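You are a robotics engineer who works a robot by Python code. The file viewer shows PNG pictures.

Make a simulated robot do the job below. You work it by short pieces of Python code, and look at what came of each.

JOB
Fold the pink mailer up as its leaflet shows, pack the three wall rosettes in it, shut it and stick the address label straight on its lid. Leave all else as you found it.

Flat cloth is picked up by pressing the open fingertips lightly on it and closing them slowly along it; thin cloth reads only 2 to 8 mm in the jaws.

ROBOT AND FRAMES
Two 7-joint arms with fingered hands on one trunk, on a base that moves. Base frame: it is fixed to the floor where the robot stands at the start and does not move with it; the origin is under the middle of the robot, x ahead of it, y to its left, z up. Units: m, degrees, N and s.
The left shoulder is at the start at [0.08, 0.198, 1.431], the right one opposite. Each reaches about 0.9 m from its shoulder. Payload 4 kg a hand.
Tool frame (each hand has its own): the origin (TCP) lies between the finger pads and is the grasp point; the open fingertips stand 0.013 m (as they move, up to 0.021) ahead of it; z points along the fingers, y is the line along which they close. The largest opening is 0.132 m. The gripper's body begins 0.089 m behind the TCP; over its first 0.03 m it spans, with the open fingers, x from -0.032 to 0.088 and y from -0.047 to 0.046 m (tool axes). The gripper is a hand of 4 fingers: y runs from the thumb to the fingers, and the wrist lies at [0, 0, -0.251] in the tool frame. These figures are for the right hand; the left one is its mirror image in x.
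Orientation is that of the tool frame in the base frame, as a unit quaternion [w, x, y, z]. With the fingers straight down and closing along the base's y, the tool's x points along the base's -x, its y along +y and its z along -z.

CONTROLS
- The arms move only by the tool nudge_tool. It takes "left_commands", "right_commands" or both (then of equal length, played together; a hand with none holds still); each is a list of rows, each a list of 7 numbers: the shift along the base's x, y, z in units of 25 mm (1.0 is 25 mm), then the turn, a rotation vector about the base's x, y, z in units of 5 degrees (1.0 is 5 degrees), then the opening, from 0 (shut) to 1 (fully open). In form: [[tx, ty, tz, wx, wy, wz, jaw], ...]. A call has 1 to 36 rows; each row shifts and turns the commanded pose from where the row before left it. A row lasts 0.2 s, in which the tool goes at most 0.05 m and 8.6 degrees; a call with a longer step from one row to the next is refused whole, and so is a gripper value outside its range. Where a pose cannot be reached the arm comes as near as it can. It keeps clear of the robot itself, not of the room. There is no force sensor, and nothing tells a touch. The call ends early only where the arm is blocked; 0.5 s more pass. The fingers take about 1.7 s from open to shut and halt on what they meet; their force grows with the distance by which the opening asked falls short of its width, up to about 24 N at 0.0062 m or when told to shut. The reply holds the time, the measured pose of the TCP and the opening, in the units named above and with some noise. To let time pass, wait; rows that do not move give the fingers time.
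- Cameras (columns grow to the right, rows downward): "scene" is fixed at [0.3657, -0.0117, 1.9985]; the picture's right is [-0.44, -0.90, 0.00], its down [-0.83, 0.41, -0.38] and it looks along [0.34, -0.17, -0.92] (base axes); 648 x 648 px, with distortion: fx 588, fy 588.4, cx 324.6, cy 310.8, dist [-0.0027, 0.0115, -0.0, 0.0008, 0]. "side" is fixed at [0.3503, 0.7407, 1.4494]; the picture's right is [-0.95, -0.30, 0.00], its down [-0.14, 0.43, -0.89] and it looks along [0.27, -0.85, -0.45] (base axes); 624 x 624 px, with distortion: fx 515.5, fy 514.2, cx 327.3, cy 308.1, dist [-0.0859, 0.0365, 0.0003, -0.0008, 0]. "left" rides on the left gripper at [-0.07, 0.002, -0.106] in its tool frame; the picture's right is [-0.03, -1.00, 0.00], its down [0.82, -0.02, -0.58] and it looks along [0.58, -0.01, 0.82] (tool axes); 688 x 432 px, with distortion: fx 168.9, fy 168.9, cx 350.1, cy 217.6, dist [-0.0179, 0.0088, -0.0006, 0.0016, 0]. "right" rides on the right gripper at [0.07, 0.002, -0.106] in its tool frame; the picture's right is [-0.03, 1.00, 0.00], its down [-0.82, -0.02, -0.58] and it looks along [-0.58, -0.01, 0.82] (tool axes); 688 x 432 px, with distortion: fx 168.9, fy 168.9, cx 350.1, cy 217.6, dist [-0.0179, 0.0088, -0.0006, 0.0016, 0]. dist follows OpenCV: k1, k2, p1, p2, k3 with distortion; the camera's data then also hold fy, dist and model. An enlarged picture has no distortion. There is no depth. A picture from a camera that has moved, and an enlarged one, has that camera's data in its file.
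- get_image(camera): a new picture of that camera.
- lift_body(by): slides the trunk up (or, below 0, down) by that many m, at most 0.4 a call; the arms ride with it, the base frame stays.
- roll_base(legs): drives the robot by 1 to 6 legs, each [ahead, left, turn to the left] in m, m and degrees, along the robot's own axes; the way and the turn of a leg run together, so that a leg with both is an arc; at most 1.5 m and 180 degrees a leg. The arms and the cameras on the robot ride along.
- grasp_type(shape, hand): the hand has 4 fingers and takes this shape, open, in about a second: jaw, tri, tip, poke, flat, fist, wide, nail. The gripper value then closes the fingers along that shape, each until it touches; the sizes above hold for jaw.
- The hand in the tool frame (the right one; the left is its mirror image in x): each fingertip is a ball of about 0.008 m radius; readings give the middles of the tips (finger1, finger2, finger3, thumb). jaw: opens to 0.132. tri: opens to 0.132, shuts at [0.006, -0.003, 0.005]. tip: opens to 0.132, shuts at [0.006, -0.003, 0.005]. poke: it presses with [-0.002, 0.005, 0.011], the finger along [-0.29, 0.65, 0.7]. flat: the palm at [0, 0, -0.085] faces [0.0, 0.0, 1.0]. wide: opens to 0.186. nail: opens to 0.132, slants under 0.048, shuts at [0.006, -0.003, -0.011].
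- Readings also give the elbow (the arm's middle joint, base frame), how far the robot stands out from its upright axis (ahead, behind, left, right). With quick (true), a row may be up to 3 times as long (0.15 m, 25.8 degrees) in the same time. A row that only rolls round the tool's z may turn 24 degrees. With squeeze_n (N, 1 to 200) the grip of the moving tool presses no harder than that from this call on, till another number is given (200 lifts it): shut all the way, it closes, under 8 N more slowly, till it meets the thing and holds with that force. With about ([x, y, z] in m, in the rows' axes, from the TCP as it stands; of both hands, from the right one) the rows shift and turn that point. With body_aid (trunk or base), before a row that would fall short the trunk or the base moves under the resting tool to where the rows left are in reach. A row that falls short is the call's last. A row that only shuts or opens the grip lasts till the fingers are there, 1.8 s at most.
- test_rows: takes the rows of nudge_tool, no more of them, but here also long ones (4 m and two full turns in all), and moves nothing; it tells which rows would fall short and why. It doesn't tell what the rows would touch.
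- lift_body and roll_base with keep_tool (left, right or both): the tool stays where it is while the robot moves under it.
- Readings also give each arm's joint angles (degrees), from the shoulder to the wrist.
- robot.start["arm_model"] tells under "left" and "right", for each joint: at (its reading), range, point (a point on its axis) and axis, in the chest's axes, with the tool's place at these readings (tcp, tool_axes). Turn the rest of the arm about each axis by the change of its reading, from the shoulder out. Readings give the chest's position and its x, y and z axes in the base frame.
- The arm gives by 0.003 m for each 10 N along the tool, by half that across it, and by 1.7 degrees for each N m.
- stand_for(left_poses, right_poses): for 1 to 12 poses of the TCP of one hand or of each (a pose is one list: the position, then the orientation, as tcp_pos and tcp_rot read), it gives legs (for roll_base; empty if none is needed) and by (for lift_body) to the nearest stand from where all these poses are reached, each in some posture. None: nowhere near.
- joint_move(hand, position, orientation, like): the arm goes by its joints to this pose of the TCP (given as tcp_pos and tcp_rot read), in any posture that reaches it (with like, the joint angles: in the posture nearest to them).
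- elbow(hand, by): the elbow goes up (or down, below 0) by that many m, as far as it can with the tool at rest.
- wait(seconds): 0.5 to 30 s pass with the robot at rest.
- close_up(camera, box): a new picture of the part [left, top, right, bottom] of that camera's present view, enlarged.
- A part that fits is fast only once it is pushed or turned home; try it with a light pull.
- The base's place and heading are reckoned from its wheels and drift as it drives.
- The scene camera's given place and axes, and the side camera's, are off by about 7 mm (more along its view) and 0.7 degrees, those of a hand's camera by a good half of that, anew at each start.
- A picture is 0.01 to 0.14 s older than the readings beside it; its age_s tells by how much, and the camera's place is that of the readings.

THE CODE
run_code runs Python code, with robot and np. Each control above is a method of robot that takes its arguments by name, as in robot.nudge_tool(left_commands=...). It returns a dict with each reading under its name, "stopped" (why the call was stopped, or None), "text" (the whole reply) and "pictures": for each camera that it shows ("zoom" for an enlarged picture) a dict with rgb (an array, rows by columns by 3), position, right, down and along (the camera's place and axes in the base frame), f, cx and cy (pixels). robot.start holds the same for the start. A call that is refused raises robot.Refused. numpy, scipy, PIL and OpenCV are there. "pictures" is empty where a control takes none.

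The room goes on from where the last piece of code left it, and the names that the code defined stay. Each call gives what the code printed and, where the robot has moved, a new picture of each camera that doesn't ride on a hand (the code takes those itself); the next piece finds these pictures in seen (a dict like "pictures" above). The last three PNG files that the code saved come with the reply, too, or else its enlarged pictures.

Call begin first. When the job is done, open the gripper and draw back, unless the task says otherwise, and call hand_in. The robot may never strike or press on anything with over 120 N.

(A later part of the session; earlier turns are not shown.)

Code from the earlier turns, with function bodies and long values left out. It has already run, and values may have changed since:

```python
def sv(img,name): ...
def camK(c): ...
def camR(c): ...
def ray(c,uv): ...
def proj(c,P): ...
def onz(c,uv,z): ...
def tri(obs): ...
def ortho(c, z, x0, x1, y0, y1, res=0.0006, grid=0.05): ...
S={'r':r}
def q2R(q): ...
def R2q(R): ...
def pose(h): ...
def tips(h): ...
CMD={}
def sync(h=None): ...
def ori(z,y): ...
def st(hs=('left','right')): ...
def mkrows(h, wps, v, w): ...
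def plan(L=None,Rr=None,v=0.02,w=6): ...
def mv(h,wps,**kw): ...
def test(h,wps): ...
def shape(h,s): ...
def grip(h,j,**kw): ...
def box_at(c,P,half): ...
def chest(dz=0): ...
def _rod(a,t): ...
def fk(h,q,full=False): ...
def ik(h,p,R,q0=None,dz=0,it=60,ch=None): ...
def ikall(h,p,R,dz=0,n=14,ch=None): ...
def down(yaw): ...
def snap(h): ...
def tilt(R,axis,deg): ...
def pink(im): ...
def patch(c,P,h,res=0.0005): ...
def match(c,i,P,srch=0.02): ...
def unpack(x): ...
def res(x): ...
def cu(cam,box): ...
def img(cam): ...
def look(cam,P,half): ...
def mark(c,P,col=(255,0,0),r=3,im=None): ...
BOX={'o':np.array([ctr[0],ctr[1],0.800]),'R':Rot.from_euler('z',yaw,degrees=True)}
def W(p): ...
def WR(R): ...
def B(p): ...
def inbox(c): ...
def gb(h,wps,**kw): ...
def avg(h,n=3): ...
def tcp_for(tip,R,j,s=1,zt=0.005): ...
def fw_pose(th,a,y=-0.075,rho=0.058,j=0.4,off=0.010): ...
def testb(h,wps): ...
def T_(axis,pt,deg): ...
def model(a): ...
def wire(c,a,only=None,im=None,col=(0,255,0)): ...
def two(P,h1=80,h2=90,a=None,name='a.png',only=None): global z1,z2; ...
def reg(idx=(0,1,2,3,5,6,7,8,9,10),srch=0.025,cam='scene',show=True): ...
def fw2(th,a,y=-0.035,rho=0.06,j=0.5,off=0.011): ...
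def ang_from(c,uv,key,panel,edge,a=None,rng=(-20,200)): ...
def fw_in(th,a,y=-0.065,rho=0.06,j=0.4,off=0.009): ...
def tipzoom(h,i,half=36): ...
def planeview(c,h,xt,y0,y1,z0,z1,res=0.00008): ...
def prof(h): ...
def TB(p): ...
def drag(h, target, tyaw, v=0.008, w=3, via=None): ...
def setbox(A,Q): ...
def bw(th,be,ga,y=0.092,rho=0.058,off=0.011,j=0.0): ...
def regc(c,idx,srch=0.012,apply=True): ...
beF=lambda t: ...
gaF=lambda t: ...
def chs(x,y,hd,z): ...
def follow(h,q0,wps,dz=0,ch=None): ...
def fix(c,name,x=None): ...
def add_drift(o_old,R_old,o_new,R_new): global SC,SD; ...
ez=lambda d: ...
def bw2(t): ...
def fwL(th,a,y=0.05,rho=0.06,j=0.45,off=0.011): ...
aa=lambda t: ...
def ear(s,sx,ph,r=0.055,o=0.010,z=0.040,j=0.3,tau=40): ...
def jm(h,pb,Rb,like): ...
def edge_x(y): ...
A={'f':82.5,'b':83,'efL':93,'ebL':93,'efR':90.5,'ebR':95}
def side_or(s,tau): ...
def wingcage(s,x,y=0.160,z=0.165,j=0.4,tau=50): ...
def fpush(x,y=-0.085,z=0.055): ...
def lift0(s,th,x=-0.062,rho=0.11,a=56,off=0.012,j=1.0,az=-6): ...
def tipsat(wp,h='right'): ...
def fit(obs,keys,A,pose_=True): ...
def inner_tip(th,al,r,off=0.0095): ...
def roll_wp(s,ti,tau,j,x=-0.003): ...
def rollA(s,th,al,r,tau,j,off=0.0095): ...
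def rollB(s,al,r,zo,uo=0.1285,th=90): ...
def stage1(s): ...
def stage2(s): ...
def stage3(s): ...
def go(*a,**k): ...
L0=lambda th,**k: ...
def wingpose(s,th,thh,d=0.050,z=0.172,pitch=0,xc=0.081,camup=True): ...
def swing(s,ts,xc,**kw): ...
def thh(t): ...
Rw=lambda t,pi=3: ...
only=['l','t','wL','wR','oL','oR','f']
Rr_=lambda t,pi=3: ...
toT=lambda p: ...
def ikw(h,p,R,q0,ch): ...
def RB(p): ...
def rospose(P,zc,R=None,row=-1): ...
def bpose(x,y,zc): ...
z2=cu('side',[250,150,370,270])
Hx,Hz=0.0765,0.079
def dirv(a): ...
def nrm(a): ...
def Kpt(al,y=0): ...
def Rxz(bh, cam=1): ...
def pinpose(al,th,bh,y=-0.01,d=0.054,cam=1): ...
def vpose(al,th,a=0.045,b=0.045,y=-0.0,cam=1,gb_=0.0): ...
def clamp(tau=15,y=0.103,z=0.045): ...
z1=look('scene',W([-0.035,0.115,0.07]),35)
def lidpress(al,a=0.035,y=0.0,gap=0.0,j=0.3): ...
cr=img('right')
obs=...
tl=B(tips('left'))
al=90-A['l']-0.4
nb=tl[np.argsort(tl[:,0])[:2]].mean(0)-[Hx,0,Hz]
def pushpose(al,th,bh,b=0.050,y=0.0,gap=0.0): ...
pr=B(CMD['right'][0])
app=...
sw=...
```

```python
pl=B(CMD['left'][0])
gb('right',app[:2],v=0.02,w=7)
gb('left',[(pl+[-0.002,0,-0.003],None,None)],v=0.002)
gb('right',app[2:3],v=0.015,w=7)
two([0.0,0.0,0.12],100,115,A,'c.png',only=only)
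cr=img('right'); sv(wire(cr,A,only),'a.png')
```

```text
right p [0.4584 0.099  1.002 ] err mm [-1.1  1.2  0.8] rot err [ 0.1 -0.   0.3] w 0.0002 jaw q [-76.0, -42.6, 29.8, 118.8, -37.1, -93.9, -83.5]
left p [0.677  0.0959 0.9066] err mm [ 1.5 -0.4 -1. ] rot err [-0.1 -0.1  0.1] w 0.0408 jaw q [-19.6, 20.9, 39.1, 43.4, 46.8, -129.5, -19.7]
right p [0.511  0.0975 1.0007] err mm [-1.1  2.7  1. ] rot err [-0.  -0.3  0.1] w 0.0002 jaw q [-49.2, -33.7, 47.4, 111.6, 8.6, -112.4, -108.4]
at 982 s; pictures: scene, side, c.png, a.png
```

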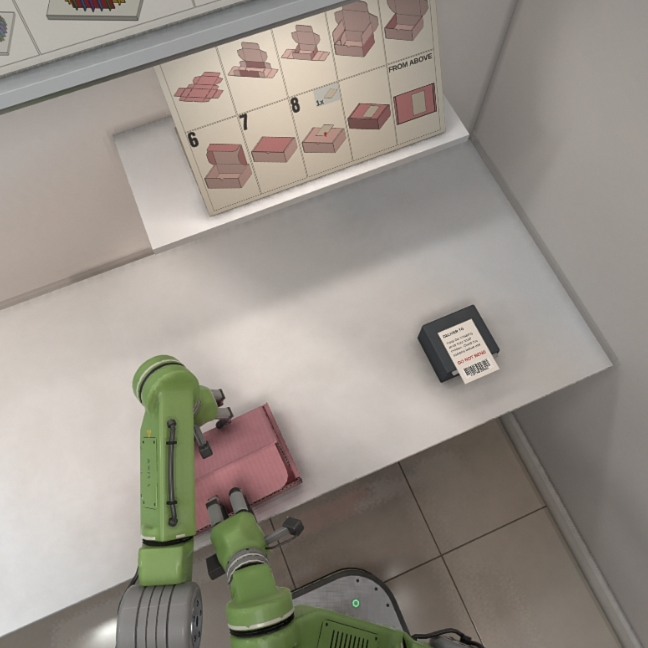

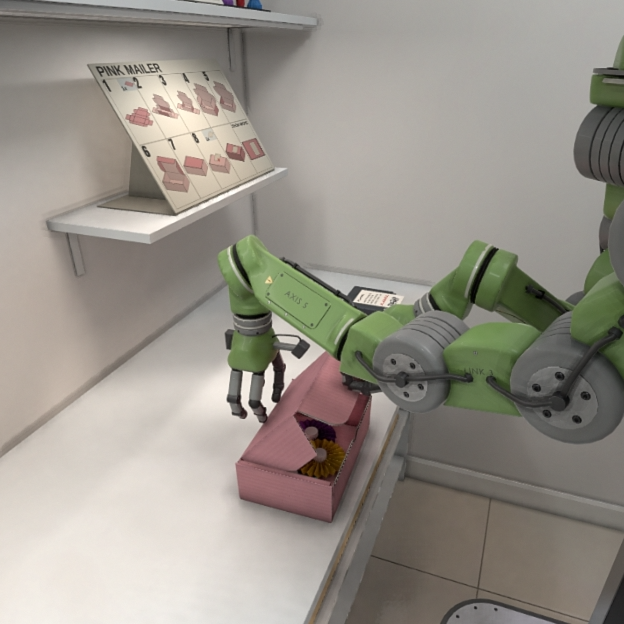

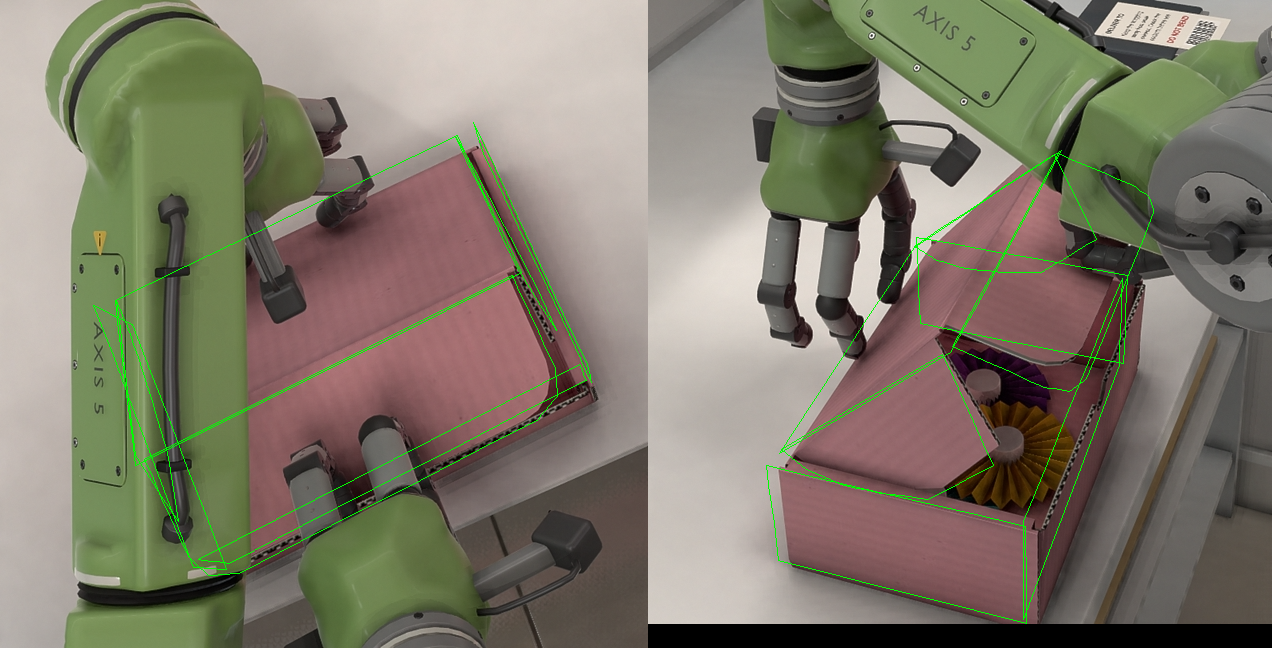

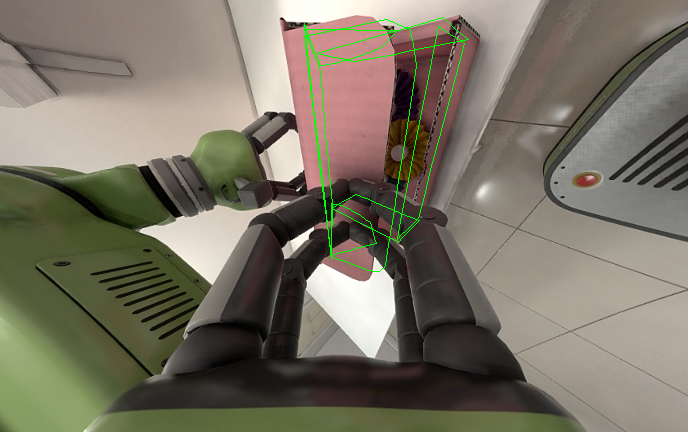

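```python
A['l']=40
obs=[(z2,'oL',2,(779-648,468)),(z2,'oL',1,(1038-648,531)),(z2,'oL',3,(791-648,567)),(z1,'oR',1,(596,388)),(z1,'oR',2,(481,146)),(z2,'l',2,(937-648,337)),(z1,'l',1,(515,267)),(cr,'l',1,(281,19)),(z2,'t',5,(1067-648,364)),(z1,'t',2,(548,392))]
fit(obs,['l','t'],A)
al=90-A['l']-0.4; tr=B(tips('right')); print(tr); lo=tr[np.argsort(tr[:,2])[:2]].mean(0)-Kpt(al); be=al-A['t']
print('alpha',al,'B b',lo@dirv(be),'n',lo@nrm(be)); print(B(tips('left')))
def backstop(x=0.0765+0.002+0.0105,z=0.062,y=0.0,j=0.6):
    R=down(180); return (np.array([x,y,z])-R.apply([-0.018,0,0.005]),R,j)
wl=[backstop(x=0.10,z=0.108),backstop(x=0.10,z=0.066),backstop(z=0.066)]
print(testb('left',wl),follow('left',S['r']['left_joint angles'],wl))
```

```text
box [0.5873 0.0961 0.8   ] -0.99 {'l': 39.3, 't': 61.2} res [1.3 2.9 3.2 3.  5.3 5.7 0.8 4.4 5.7 2.2]
[[-0.0765 -0.017   0.1928]
 [-0.0774  0.0172  0.1932]
 [-0.07    0.0189  0.2002]
 [-0.0698 -0.0179  0.1996]]
alpha 50.300000000000004 B b 0.05783788315708936 n 0.01124972719108098
[[ 0.0723 -0.0266  0.102 ]
 [ 0.1081 -0.0256  0.1031]
 [ 0.1069  0.0299  0.1026]
 [ 0.0718  0.0278  0.1018]]
every row is in reach [([-19, 30, 32, 38, 44, -126, -24], 0.1), ([-19, 32, 25, 38, 39, -117, -28], 0.1), ([-19, 28, 28, 40, 40, -119, -27], 0.0)]
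at 984 s; pictures: scene, side
```

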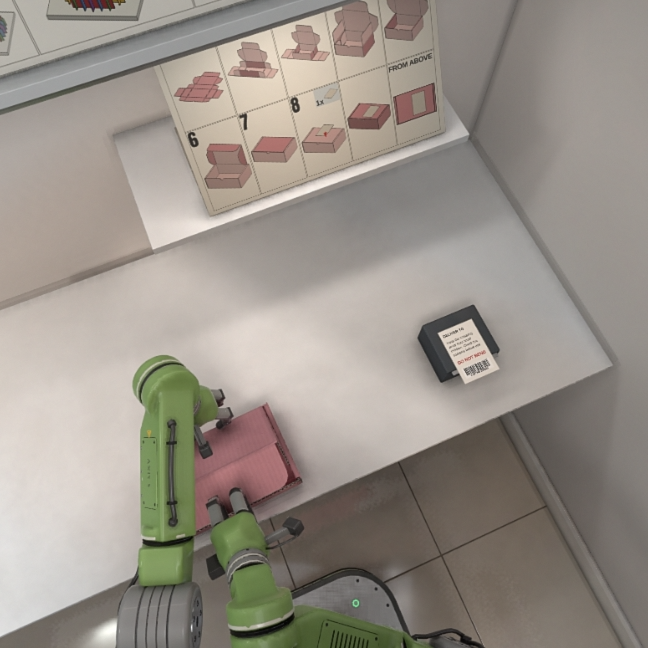

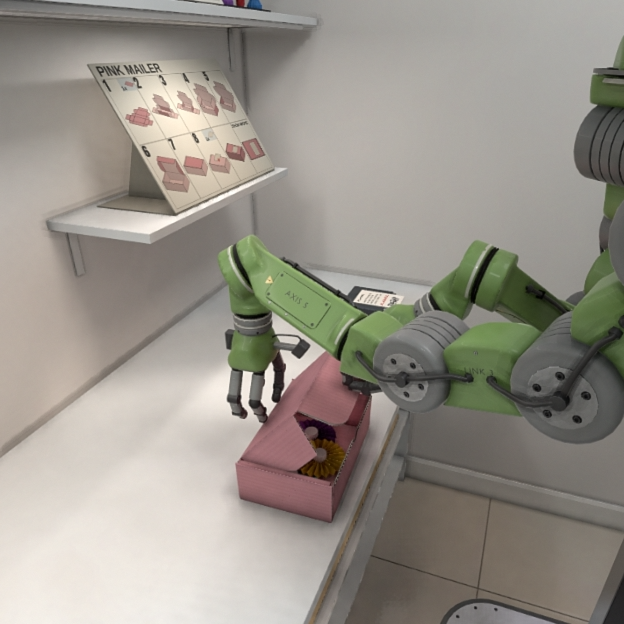

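```python
gb('left',wl[:2],v=0.012); gb('left',[backstop(x=0.091,z=0.068)],v=0.004)
def pushpose(al,th,bh=45,b=0.042,y=0.0,gap=0.0,j=0.31):
    Pb=Kpt(al,y)+b*dirv(al-th)+(0.0115+gap)*nrm(al-th); R=Rxz(bh)
    return (Pb-R.apply([0,0.0075+0.066*j,0.005]),R,j)
wps=[pushpose(50,61,48,b=0.058,j=0.08),pushpose(50,61,48,b=0.055,j=0.16),pushpose(49,61,48,b=0.050,j=0.24),pushpose(48,61,48,b=0.044,j=0.31),pushpose(47,61,48,b=0.041,j=0.31)]
print(testb('right',wps))
gb('right',wps,v=0.003,w=3)
A['l']=43;A['t']=61
two([0.0,0.0,0.12],100,115,A,'c.png',only=only)
cr=img('right'); sv(np.vstack([wire(cr,A,only),wire(img('left'),A,only+['b'])]),'a.png')
```

```text
left p [0.7052 0.0941 0.8703] err mm [-0.   0.  -0.7] rot err [-0.1  0.1 -0.2] w 0.0781 jaw q [-18.5, 31.5, 26.2, 37.5, 39.2, -116.7, -29.0]
left p [0.6976 0.0944 0.8724] err mm [ 1.4  0.2 -0.6] rot err [-0.1  0.  -0.2] w 0.0781 jaw q [-18.9, 28.3, 29.0, 39.3, 40.4, -118.9, -27.4]
every row is in reach
right p [0.5369 0.0996 1.0114] err mm [-0.8  2.7  0.5] rot err [-0.1 -0.1  0.3] w 0.0406 jaw q [-45.9, -29.3, 49.1, 107.6, 10.6, -113.8, -110.3]
at 992 s; pictures: scene, side, c.png, a.png
```

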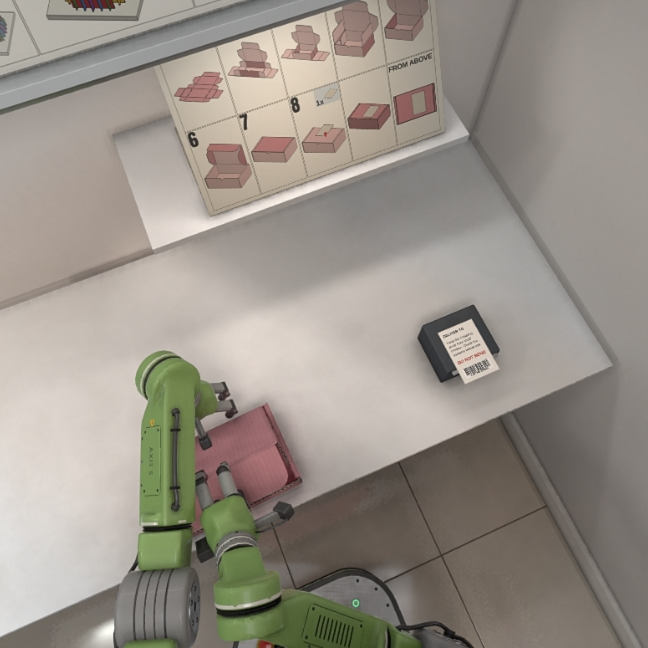

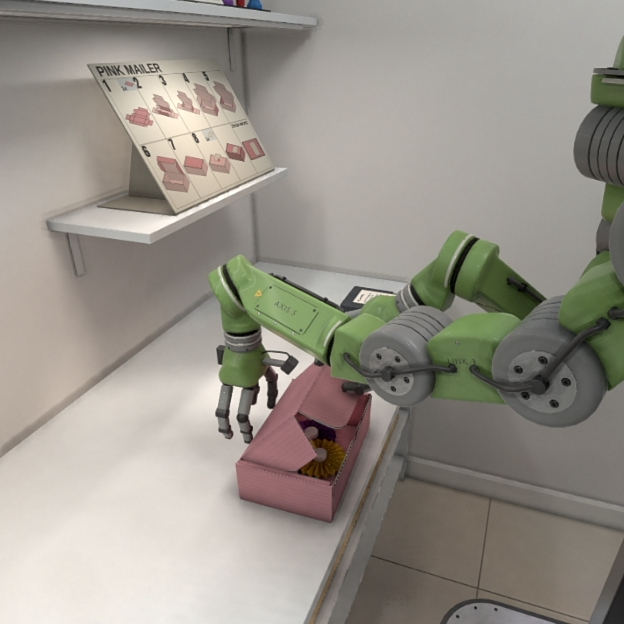

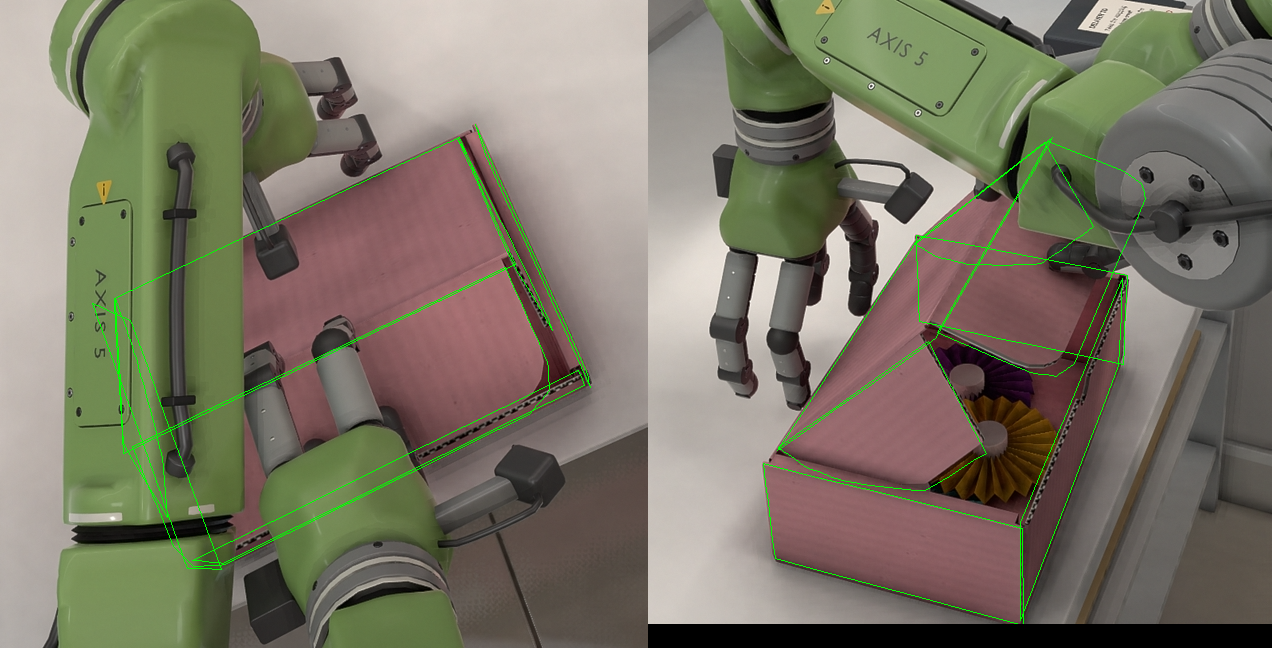

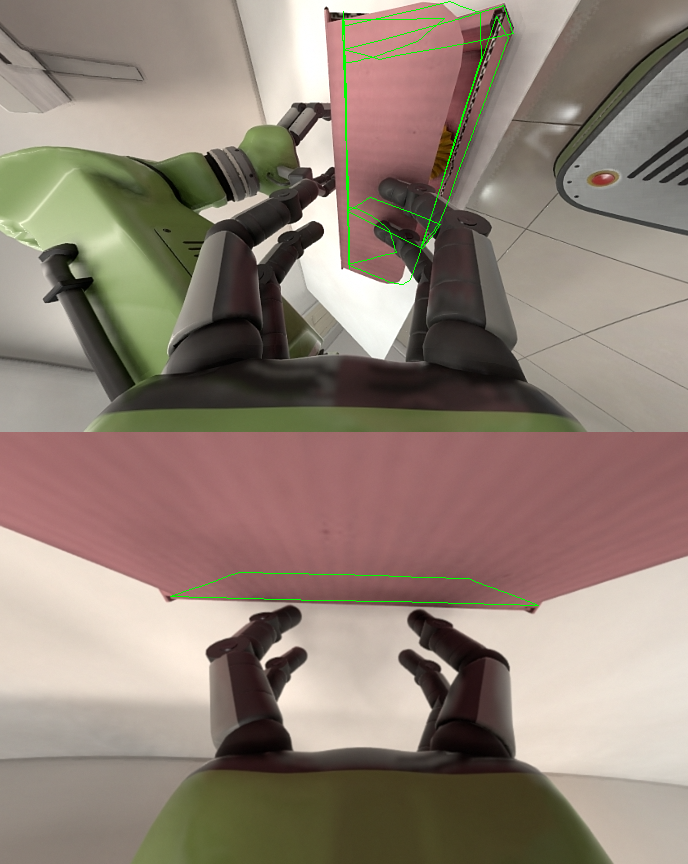

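```python
tr=B(tips('right')); lo=tr[np.argsort(tr[:,2])[:2]].mean(0)-Kpt(50.3)
for th in (61,63,65): print(th,lo@dirv(50.3-th),lo@nrm(50.3-th))
gb('left',[backstop(x=0.0875,z=0.068)],v=0.003)
bb=0.046
wps=[pushpose(48,68,47,b=bb,j=0.33),pushpose(46,76,46,b=bb,j=0.33),pushpose(44,86,45,b=bb,j=0.33)]
gb('right',wps,v=0.004,w=3)
A['l']=46;A['t']=84
two([0.0,0.0,0.12],100,115,A,'c.png',only=only)
cr=img('right'); sv(wire(cr,A,only),'a.png')
```

```text
61 0.04992021726924136 0.004914596482500619
63 0.049718290277944915 0.006653793101087454
65 0.04945578920846031 0.008384883097718867
left p [0.6928 0.0935 0.8726] err mm [ 0.1 -0.8 -0.4] rot err [-0.2  0.  -0. ] w 0.0781 jaw q [-19.1, 27.1, 29.9, 40.0, 40.7, -119.4, -26.9]
right p [0.5315 0.0987 0.9836] err mm [-1.1  1.7 -0.2] rot err [0.  0.1 0. ] w 0.043 jaw q [-48.2, -31.5, 43.8, 109.0, 3.0, -104.4, -110.4]
at 995 s; pictures: scene, side, c.png, a.png
```

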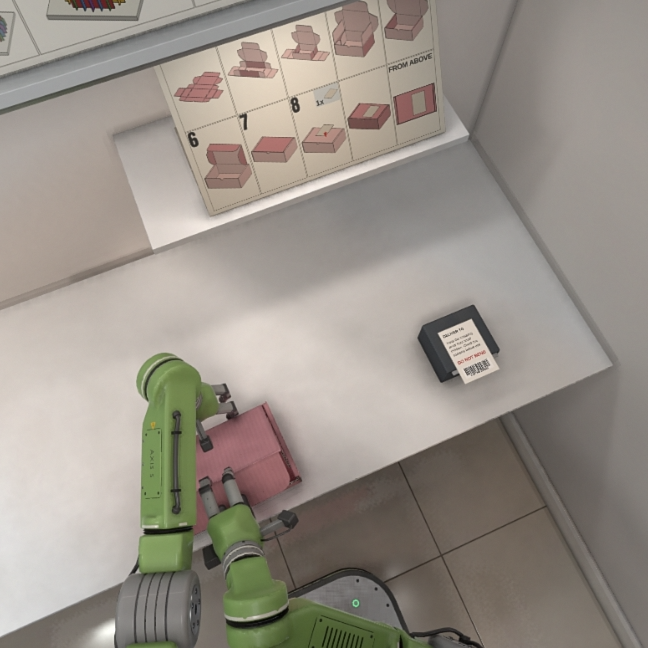

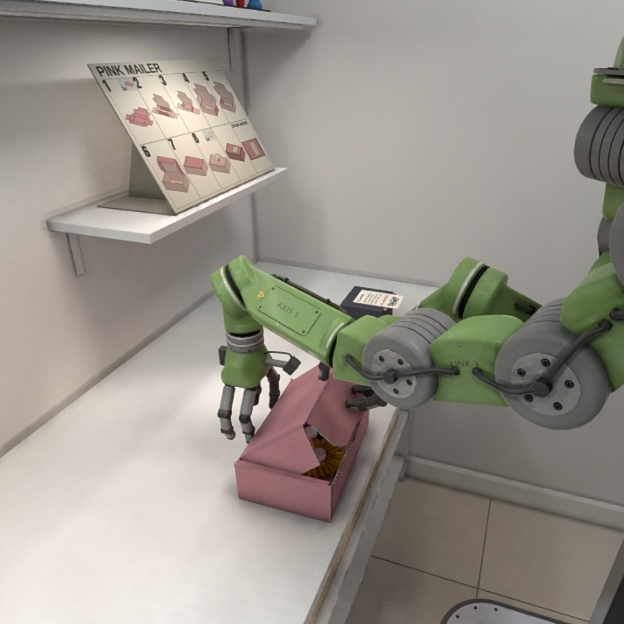

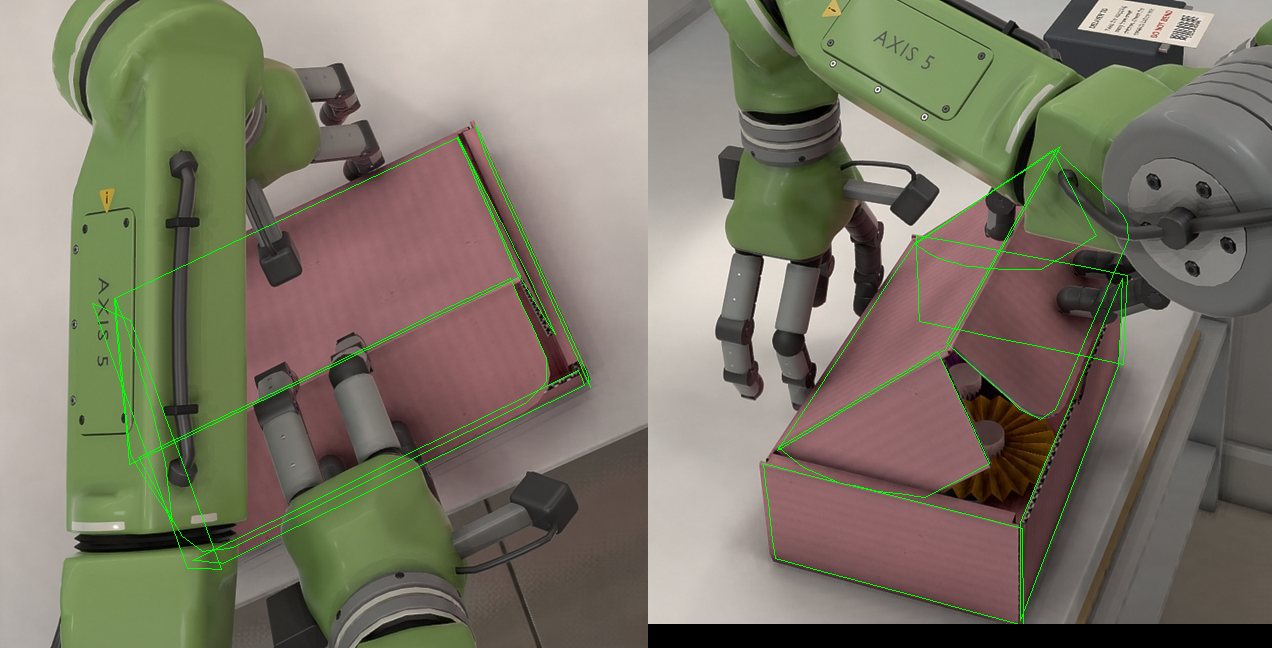

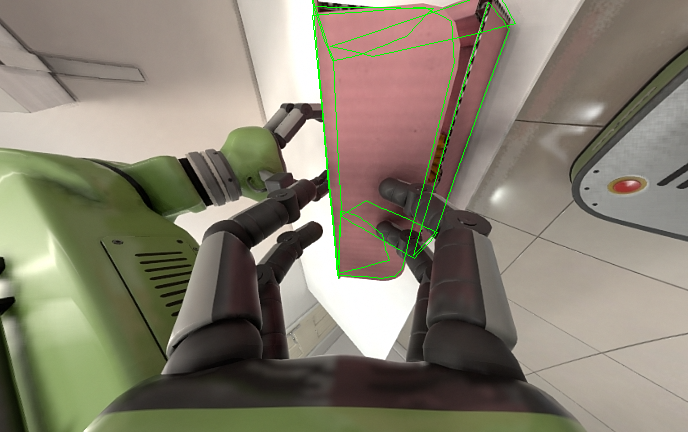

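```python
def vpose(al,th,a=0.013,b=0.046,y=0.0,gA=0.0,gB=0.0):
    K=Kpt(al,y); Aa=K-a*dirv(al)+(0.0115+gA)*nrm(al); Bb=K+b*dirv(al-th)+(0.0115+gB)*nrm(al-th)
    u=Aa-Bb; Ls=np.linalg.norm(u); t=np.degrees(np.arctan2(u[2],u[0])); R=Rxz(90-t)
    return ((Aa+Bb)/2-R.apply([0,0,0.005]),R,float((Ls/2-0.0075)/0.066))
for s in [(38,103),(34,109),(28,108),(24,106)]:
    w=vpose(*s); print(s,w[0].round(4),round(w[2],3),np.degrees(np.arcsin(-w[1].apply([0,0,1])[2])).round(1),'tip',(Kpt(s[0])+0.072*dirv(s[0]-s[1]+3)).round(4))
wps=[pushpose(41,95,45,b=bb,j=0.33),pushpose(38,103,45,b=bb,j=0.33),vpose(34,109,gA=0.001)]
gb('right',wps,v=0.003,w=3)
A['l']=56;A['t']=106
two([-0.04,0.03,0.10],70,75,A,'c.png',only=['l','t','f'])
cr=img('right'); crz=cu('right',[330,0,560,145]); sv(np.vstack([wire(cr,A,only),crz['rgb']]),'a.png')
```

```text
(38, 103) [-0.0495  0.      0.1561] 0.345 51.2 tip [-0.0739  0.      0.1065]
(34, 109) [-0.0528  0.      0.1455] 0.336 42.6 tip [-0.0684  0.      0.0933]
(28, 108) [-0.0594 -0.      0.1319] 0.338 37.4 tip [-0.0704  0.      0.0783]
(24, 106) [-0.0634  0.      0.1227] 0.341 34.9 tip [-0.0724  0.      0.0685]
right p [0.5328 0.0986 0.9462] err mm [-2.   1.6  0.2] rot err [ 0.2  0.1 -0.1] w 0.045 jaw q [-48.9, -32.1, 38.1, 107.4, -4.5, -93.2, -110.2]
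at 998 s; pictures: scene, side, c.png, a.png
```

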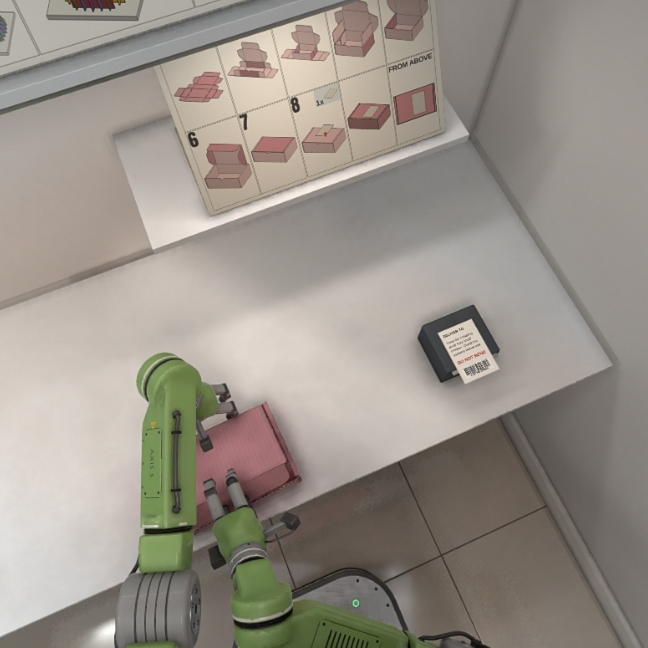

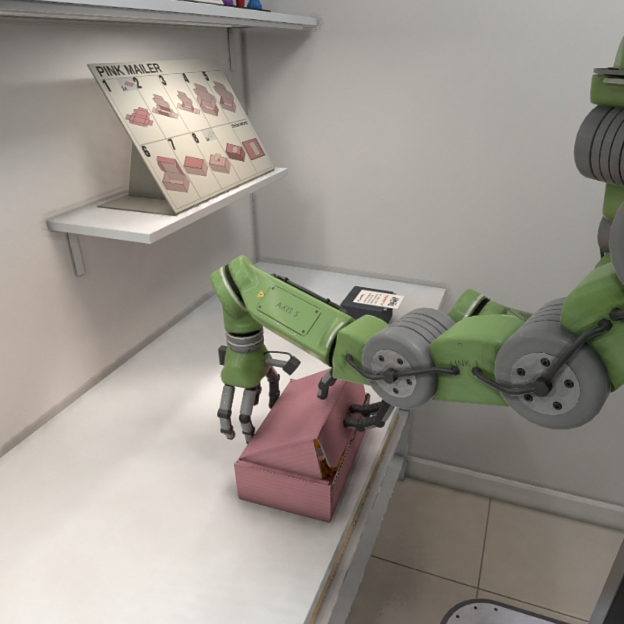

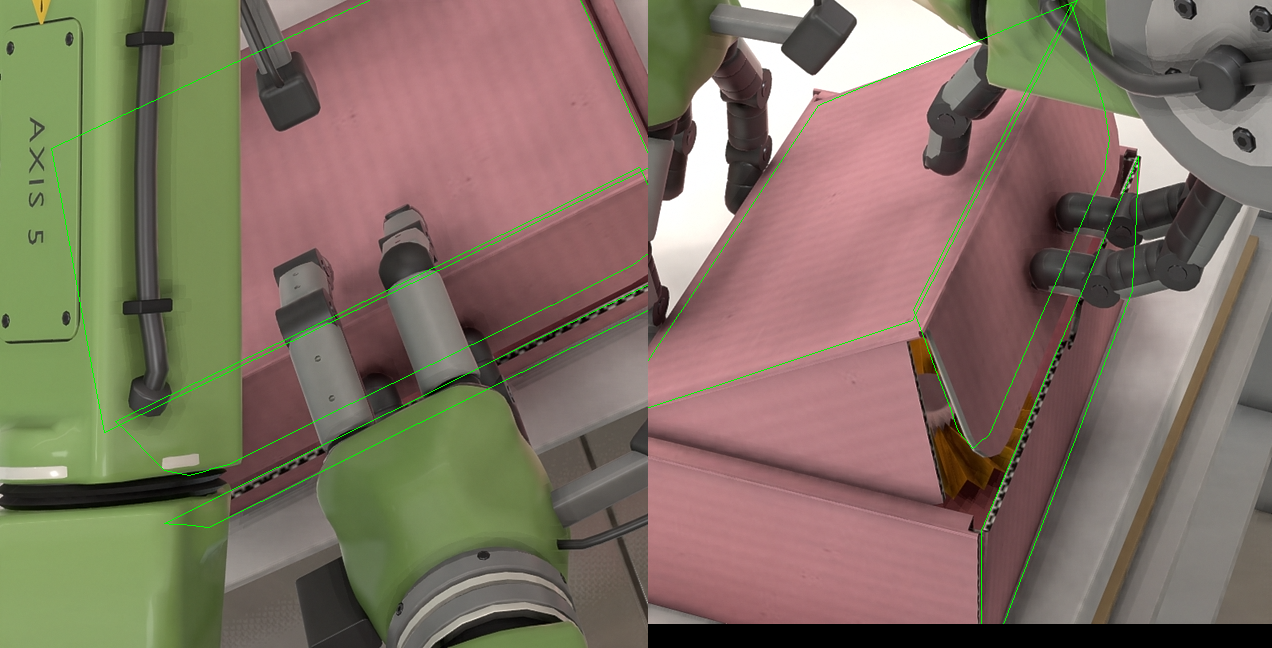

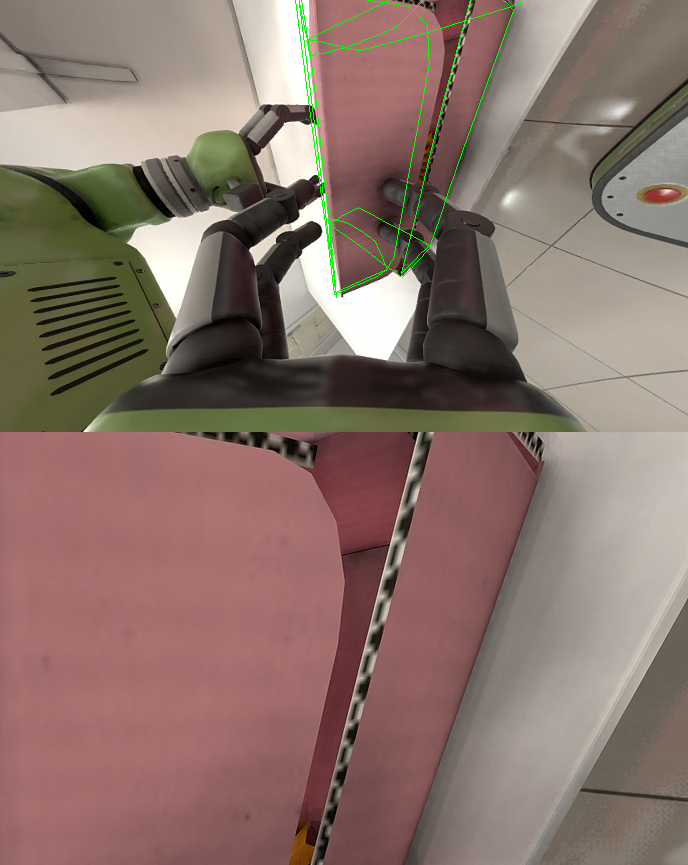

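```python
z3=look('scene',W([-0.072,-0.06,0.085]),22); sv(z3['rgb'],'a.png')
z4=look('side',W([-0.072,0.07,0.085]),25); sv(z4['rgb'],'b.png')
def xz(obs):
    M=[];r=[]
    for c,uv in obs:
        o,v=ray(c,uv); o=B(o); v=BOX['R'].inv().apply(v); n=np.array([v[2],-v[0]]); n/=np.linalg.norm(n); M.append(n); r.append(n@o[[0,2]])
    s=np.linalg.lstsq(np.array(M),np.array(r),rcond=None)[0]; return s.round(4),(np.array(M)@s-np.array(r)).round(4)
```

```text
at 998 s; pictures: a.png, b.png
```

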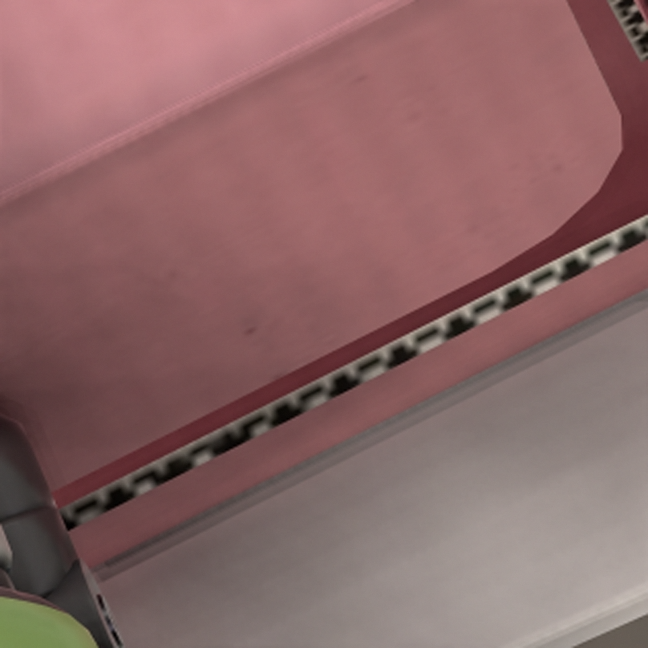

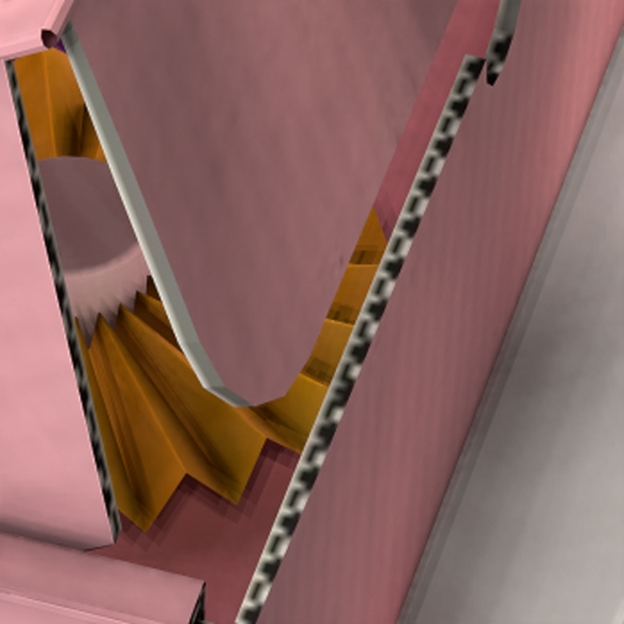

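```python
print('flap edge',xz([(z3,(300,367)),(z4,(375,208)),(crz,(325,280))]))
print('wall inner top',xz([(z3,(300,388)),(z4,(385,243)),(crz,(345,280))]))
print('wall outer top',xz([(z3,(300,412)),(z4,(408,243)),(crz,(361,280))]))
print(B(tips('right')))
```

```text
flap edge (array([-0.0734,  0.084 ]), array([ 0.0001, -0.0001,  0.0001]))
wall inner top (array([-0.0748,  0.0779]), array([-0.    ,  0.0001, -0.    ]))
wall outer top (array([-0.077 ,  0.0754]), array([-0.0001,  0.0002, -0.0001]))
[[-0.0718 -0.0159  0.1203]
 [-0.0711  0.0195  0.1201]
 [-0.0297  0.0199  0.1642]
 [-0.0303 -0.0164  0.1653]]
at 998 s; pictures: none, as the robot has not moved
```

```python
gb('right',[vpose(33.5,111,gA=0.001),vpose(29,111,gA=0.001),vpose(25,109,gA=0.001)],v=0.002,w=2)
print(B(tips('right')))
A['l']=67;A['t']=102
two([-0.04,0.03,0.10],70,75,A,'c.png',only=['l','t','f'])
cr=img('right'); crz=cu('right',[330,0,560,145]); sv(np.vstack([cr['rgb'],crz['rgb']]),'a.png')
```

```text
right p [0.5246 0.0966 0.9252] err mm [-1.3 -0.5  0.3] rot err [0.2 0.4 0.2] w 0.045 jaw q [-54.5, -34.4, 31.1, 107.3, -21.3, -80.1, -102.9]
[[-0.0758 -0.0181  0.097 ]
 [-0.0752  0.0173  0.0969]
 [-0.041   0.0178  0.1468]
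 [-0.0415 -0.0185  0.1477]]
at 1001 s; pictures: scene, side, c.png, a.png
```

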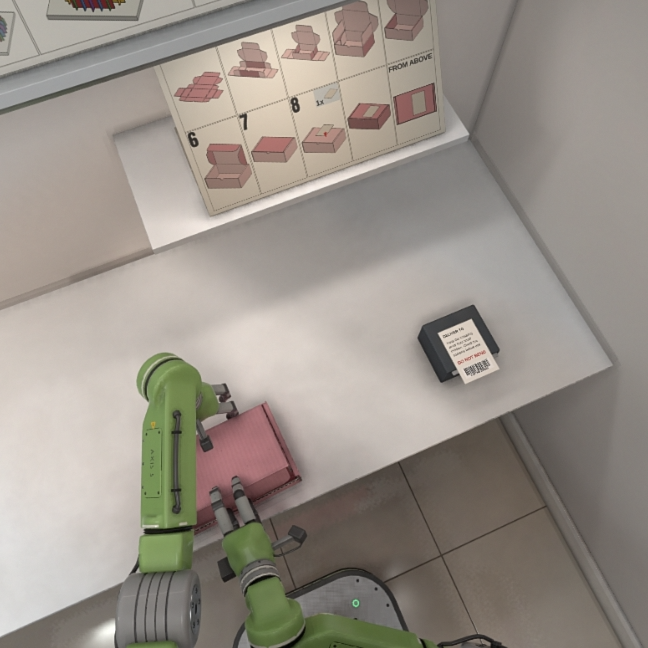

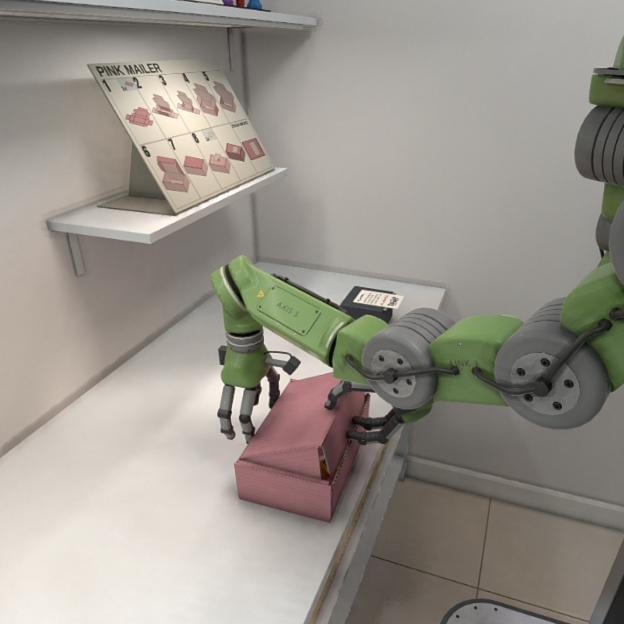

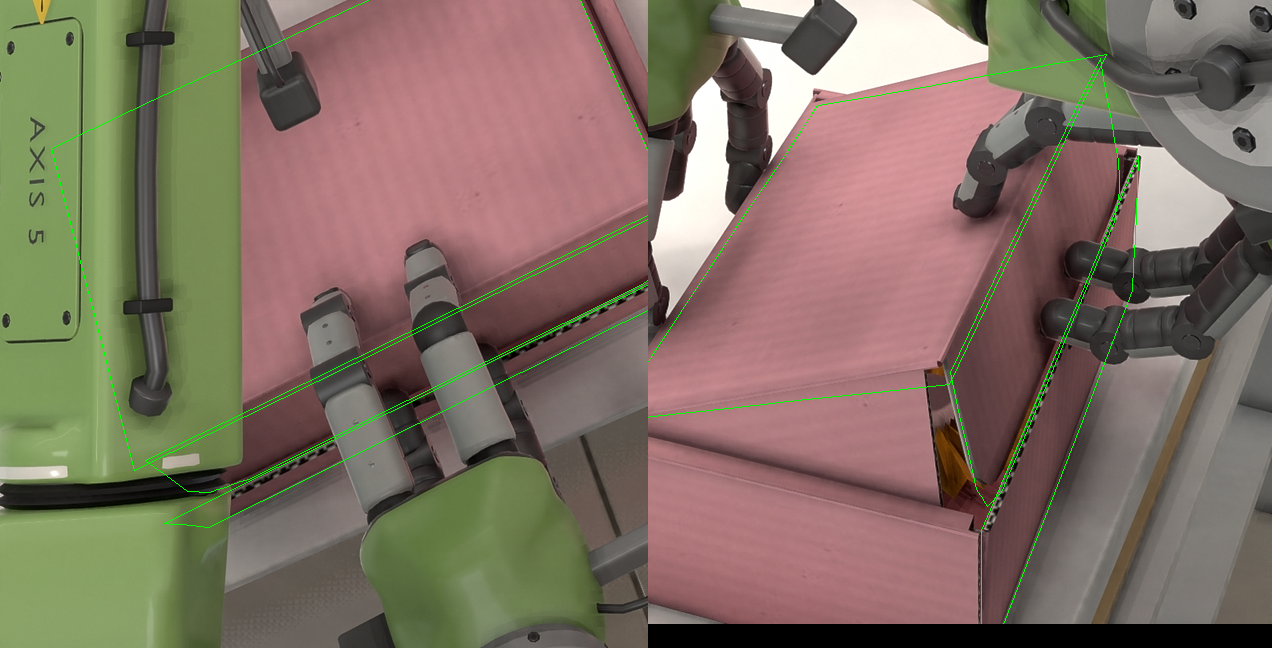

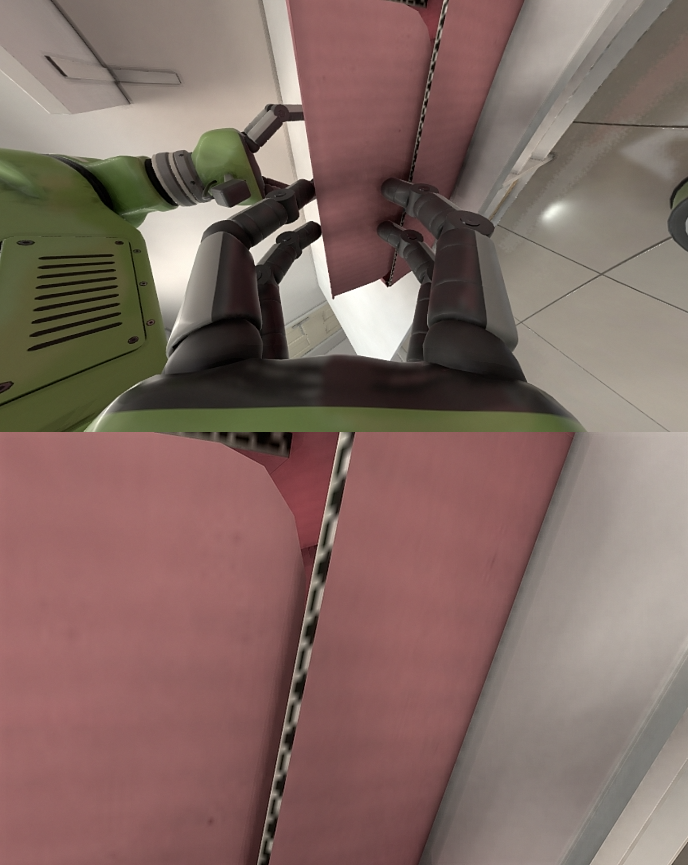

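```python
z3=look('scene',W([-0.072,-0.06,0.085]),22); z4=look('side',W([-0.072,0.07,0.085]),25); sv(np.hstack([z3['rgb'][:624],z4['rgb']]),'b.png')
```

```text
at 1001 s; pictures: b.png
```

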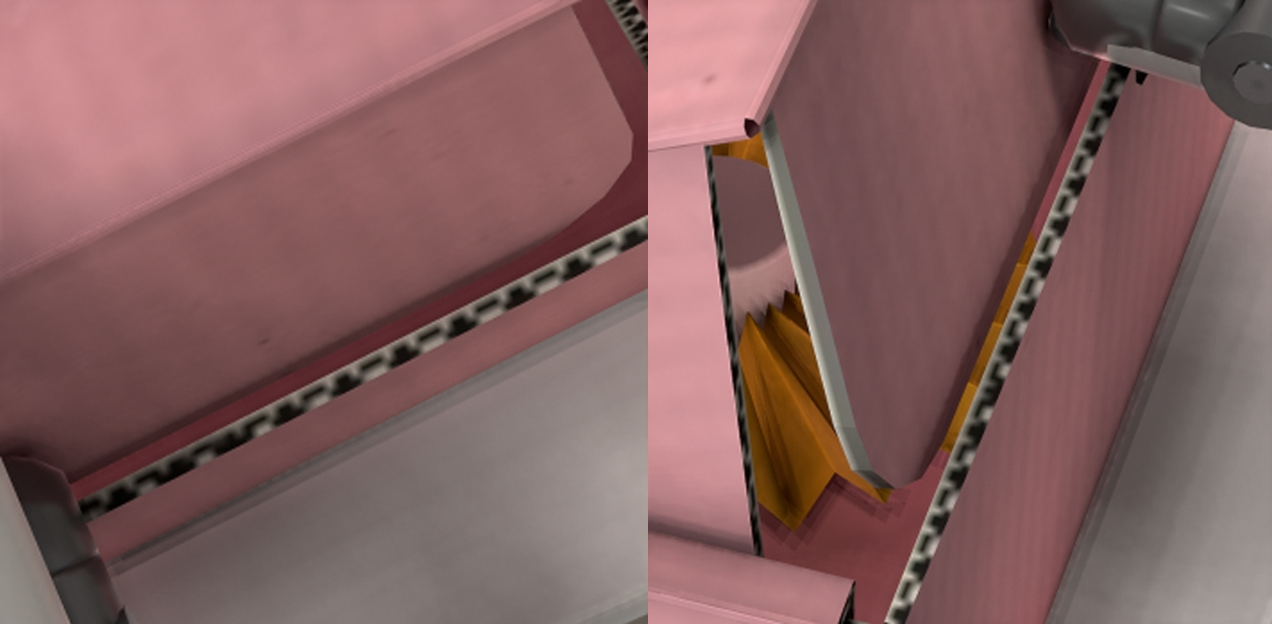

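```python
print('flap edge',xz([(z3,(300,363)),(z4,(380,235))]),'wall',xz([(z3,(300,388)),(z4,(385,245))]))
def abpose(Aa,Bb,y=0.0):
    Aa=np.array([Aa[0],y,Aa[1]]);Bb=np.array([Bb[0],y,Bb[1]])
    u=Aa-Bb; Ls=np.linalg.norm(u); t=np.degrees(np.arctan2(u[2],u[0])); R=Rxz(90-t)
    return ((Aa+Bb)/2-R.apply([0,0,0.005]),R,float((Ls/2-0.0075)/0.066))
def Apos(al,a=0.016,n=0.0115): return (Kpt(al)-a*dirv(al)+n*nrm(al))[[0,2]]
print(Apos(26),Apos(19),Apos(15))
wps=[abpose(Apos(22),(-0.0755,0.096)),abpose(Apos(18),(-0.0775,0.095))]
print([(w[0].round(4),round(w[2],3)) for w in wps])
gb('right',wps,v=0.002,w=2)
print(B(tips('right')))
z3=look('scene',W([-0.072,-0.06,0.085]),22); z4=look('side',W([-0.072,0.07,0.085]),25); sv(np.hstack([z3['rgb'][:624],z4['rgb']]),'b.png')
```

```text
flap edge (array([-0.071 ,  0.0686]), array([-0., -0.])) wall (array([-0.0748,  0.0779]), array([-0., -0.]))
[-0.0371  0.1472] [-0.0446  0.1328] [-0.048   0.1243]
[(array([-0.0625,  0.    ,  0.1206]), 0.302), (array([-0.0652,  0.    ,  0.1162]), 0.25)]
right p [0.5215 0.0986 0.9156] err mm [-0.6  1.4 -0.6] rot err [-0.2 -0.2  0. ] w 0.0326 jaw q [-51.4, -33.3, 34.6, 106.0, -9.7, -87.6, -107.0]
[[-0.0778 -0.0168  0.0938]
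 [-0.0787  0.0187  0.0933]
 [-0.0458  0.0192  0.1305]
 [-0.0457 -0.0165  0.1303]]
at 1003 s; pictures: scene, side, b.png
```

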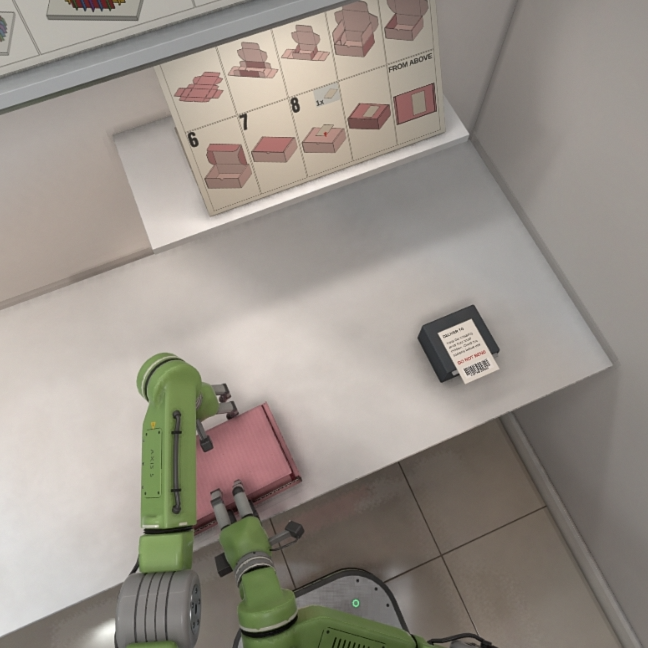

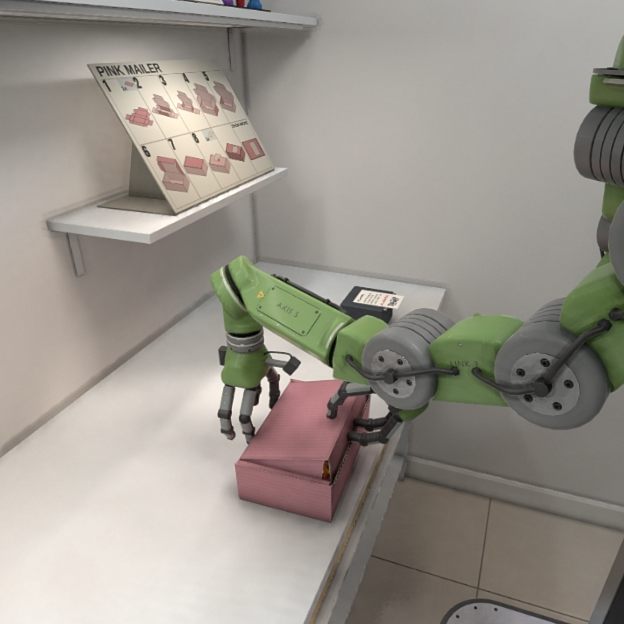

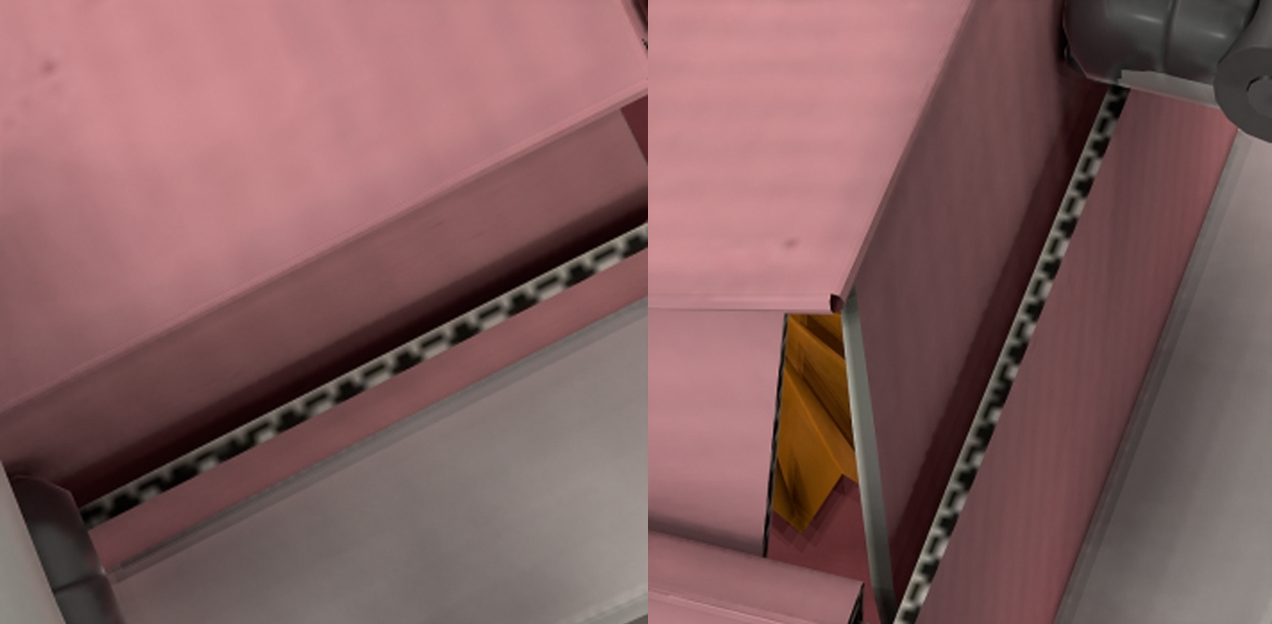

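```python
wps=[abpose(Apos(17.5),(-0.086,0.097)),abpose(Apos(16),(-0.098,0.094)),abpose(Apos(11),(-0.102,0.080)),abpose(Apos(5),(-0.105,0.068))]
print([(w[0].round(4),round(w[2],3)) for w in wps],testb('right',wps))
gb('right',wps,v=0.003,w=2)
print(B(tips('right')))
two([-0.0,0.0,0.08],95,100,None,'c.png')
z3=look('scene',W([-0.072,-0.08,0.085]),22); z4=look('side',W([-0.072,0.09,0.08]),25); sv(np.hstack([z3['rgb'][:624],z4['rgb']]),'b.png')
```

```text
[(array([-0.0691,  0.    ,  0.1172]), 0.278), (array([-0.0753,  0.    ,  0.1144]), 0.343), (array([-0.0793,  0.    ,  0.1018]), 0.358), (array([-0.0823,  0.    ,  0.0891]), 0.351)] every row is in reach
right p [0.505  0.0975 0.8904] err mm [-0.  -0.   1.3] rot err [ 0.2 -0.3  0.1] w 0.048 jaw q [-46.3, -30.9, 38.1, 103.2, 9.1, -101.4, -108.9]
[[-0.1044 -0.0177  0.0688]
 [-0.1058  0.0175  0.069 ]
 [-0.0529  0.0176  0.104 ]
 [-0.0537 -0.0175  0.1035]]
at 1007 s; pictures: scene, side, c.png, b.png
```

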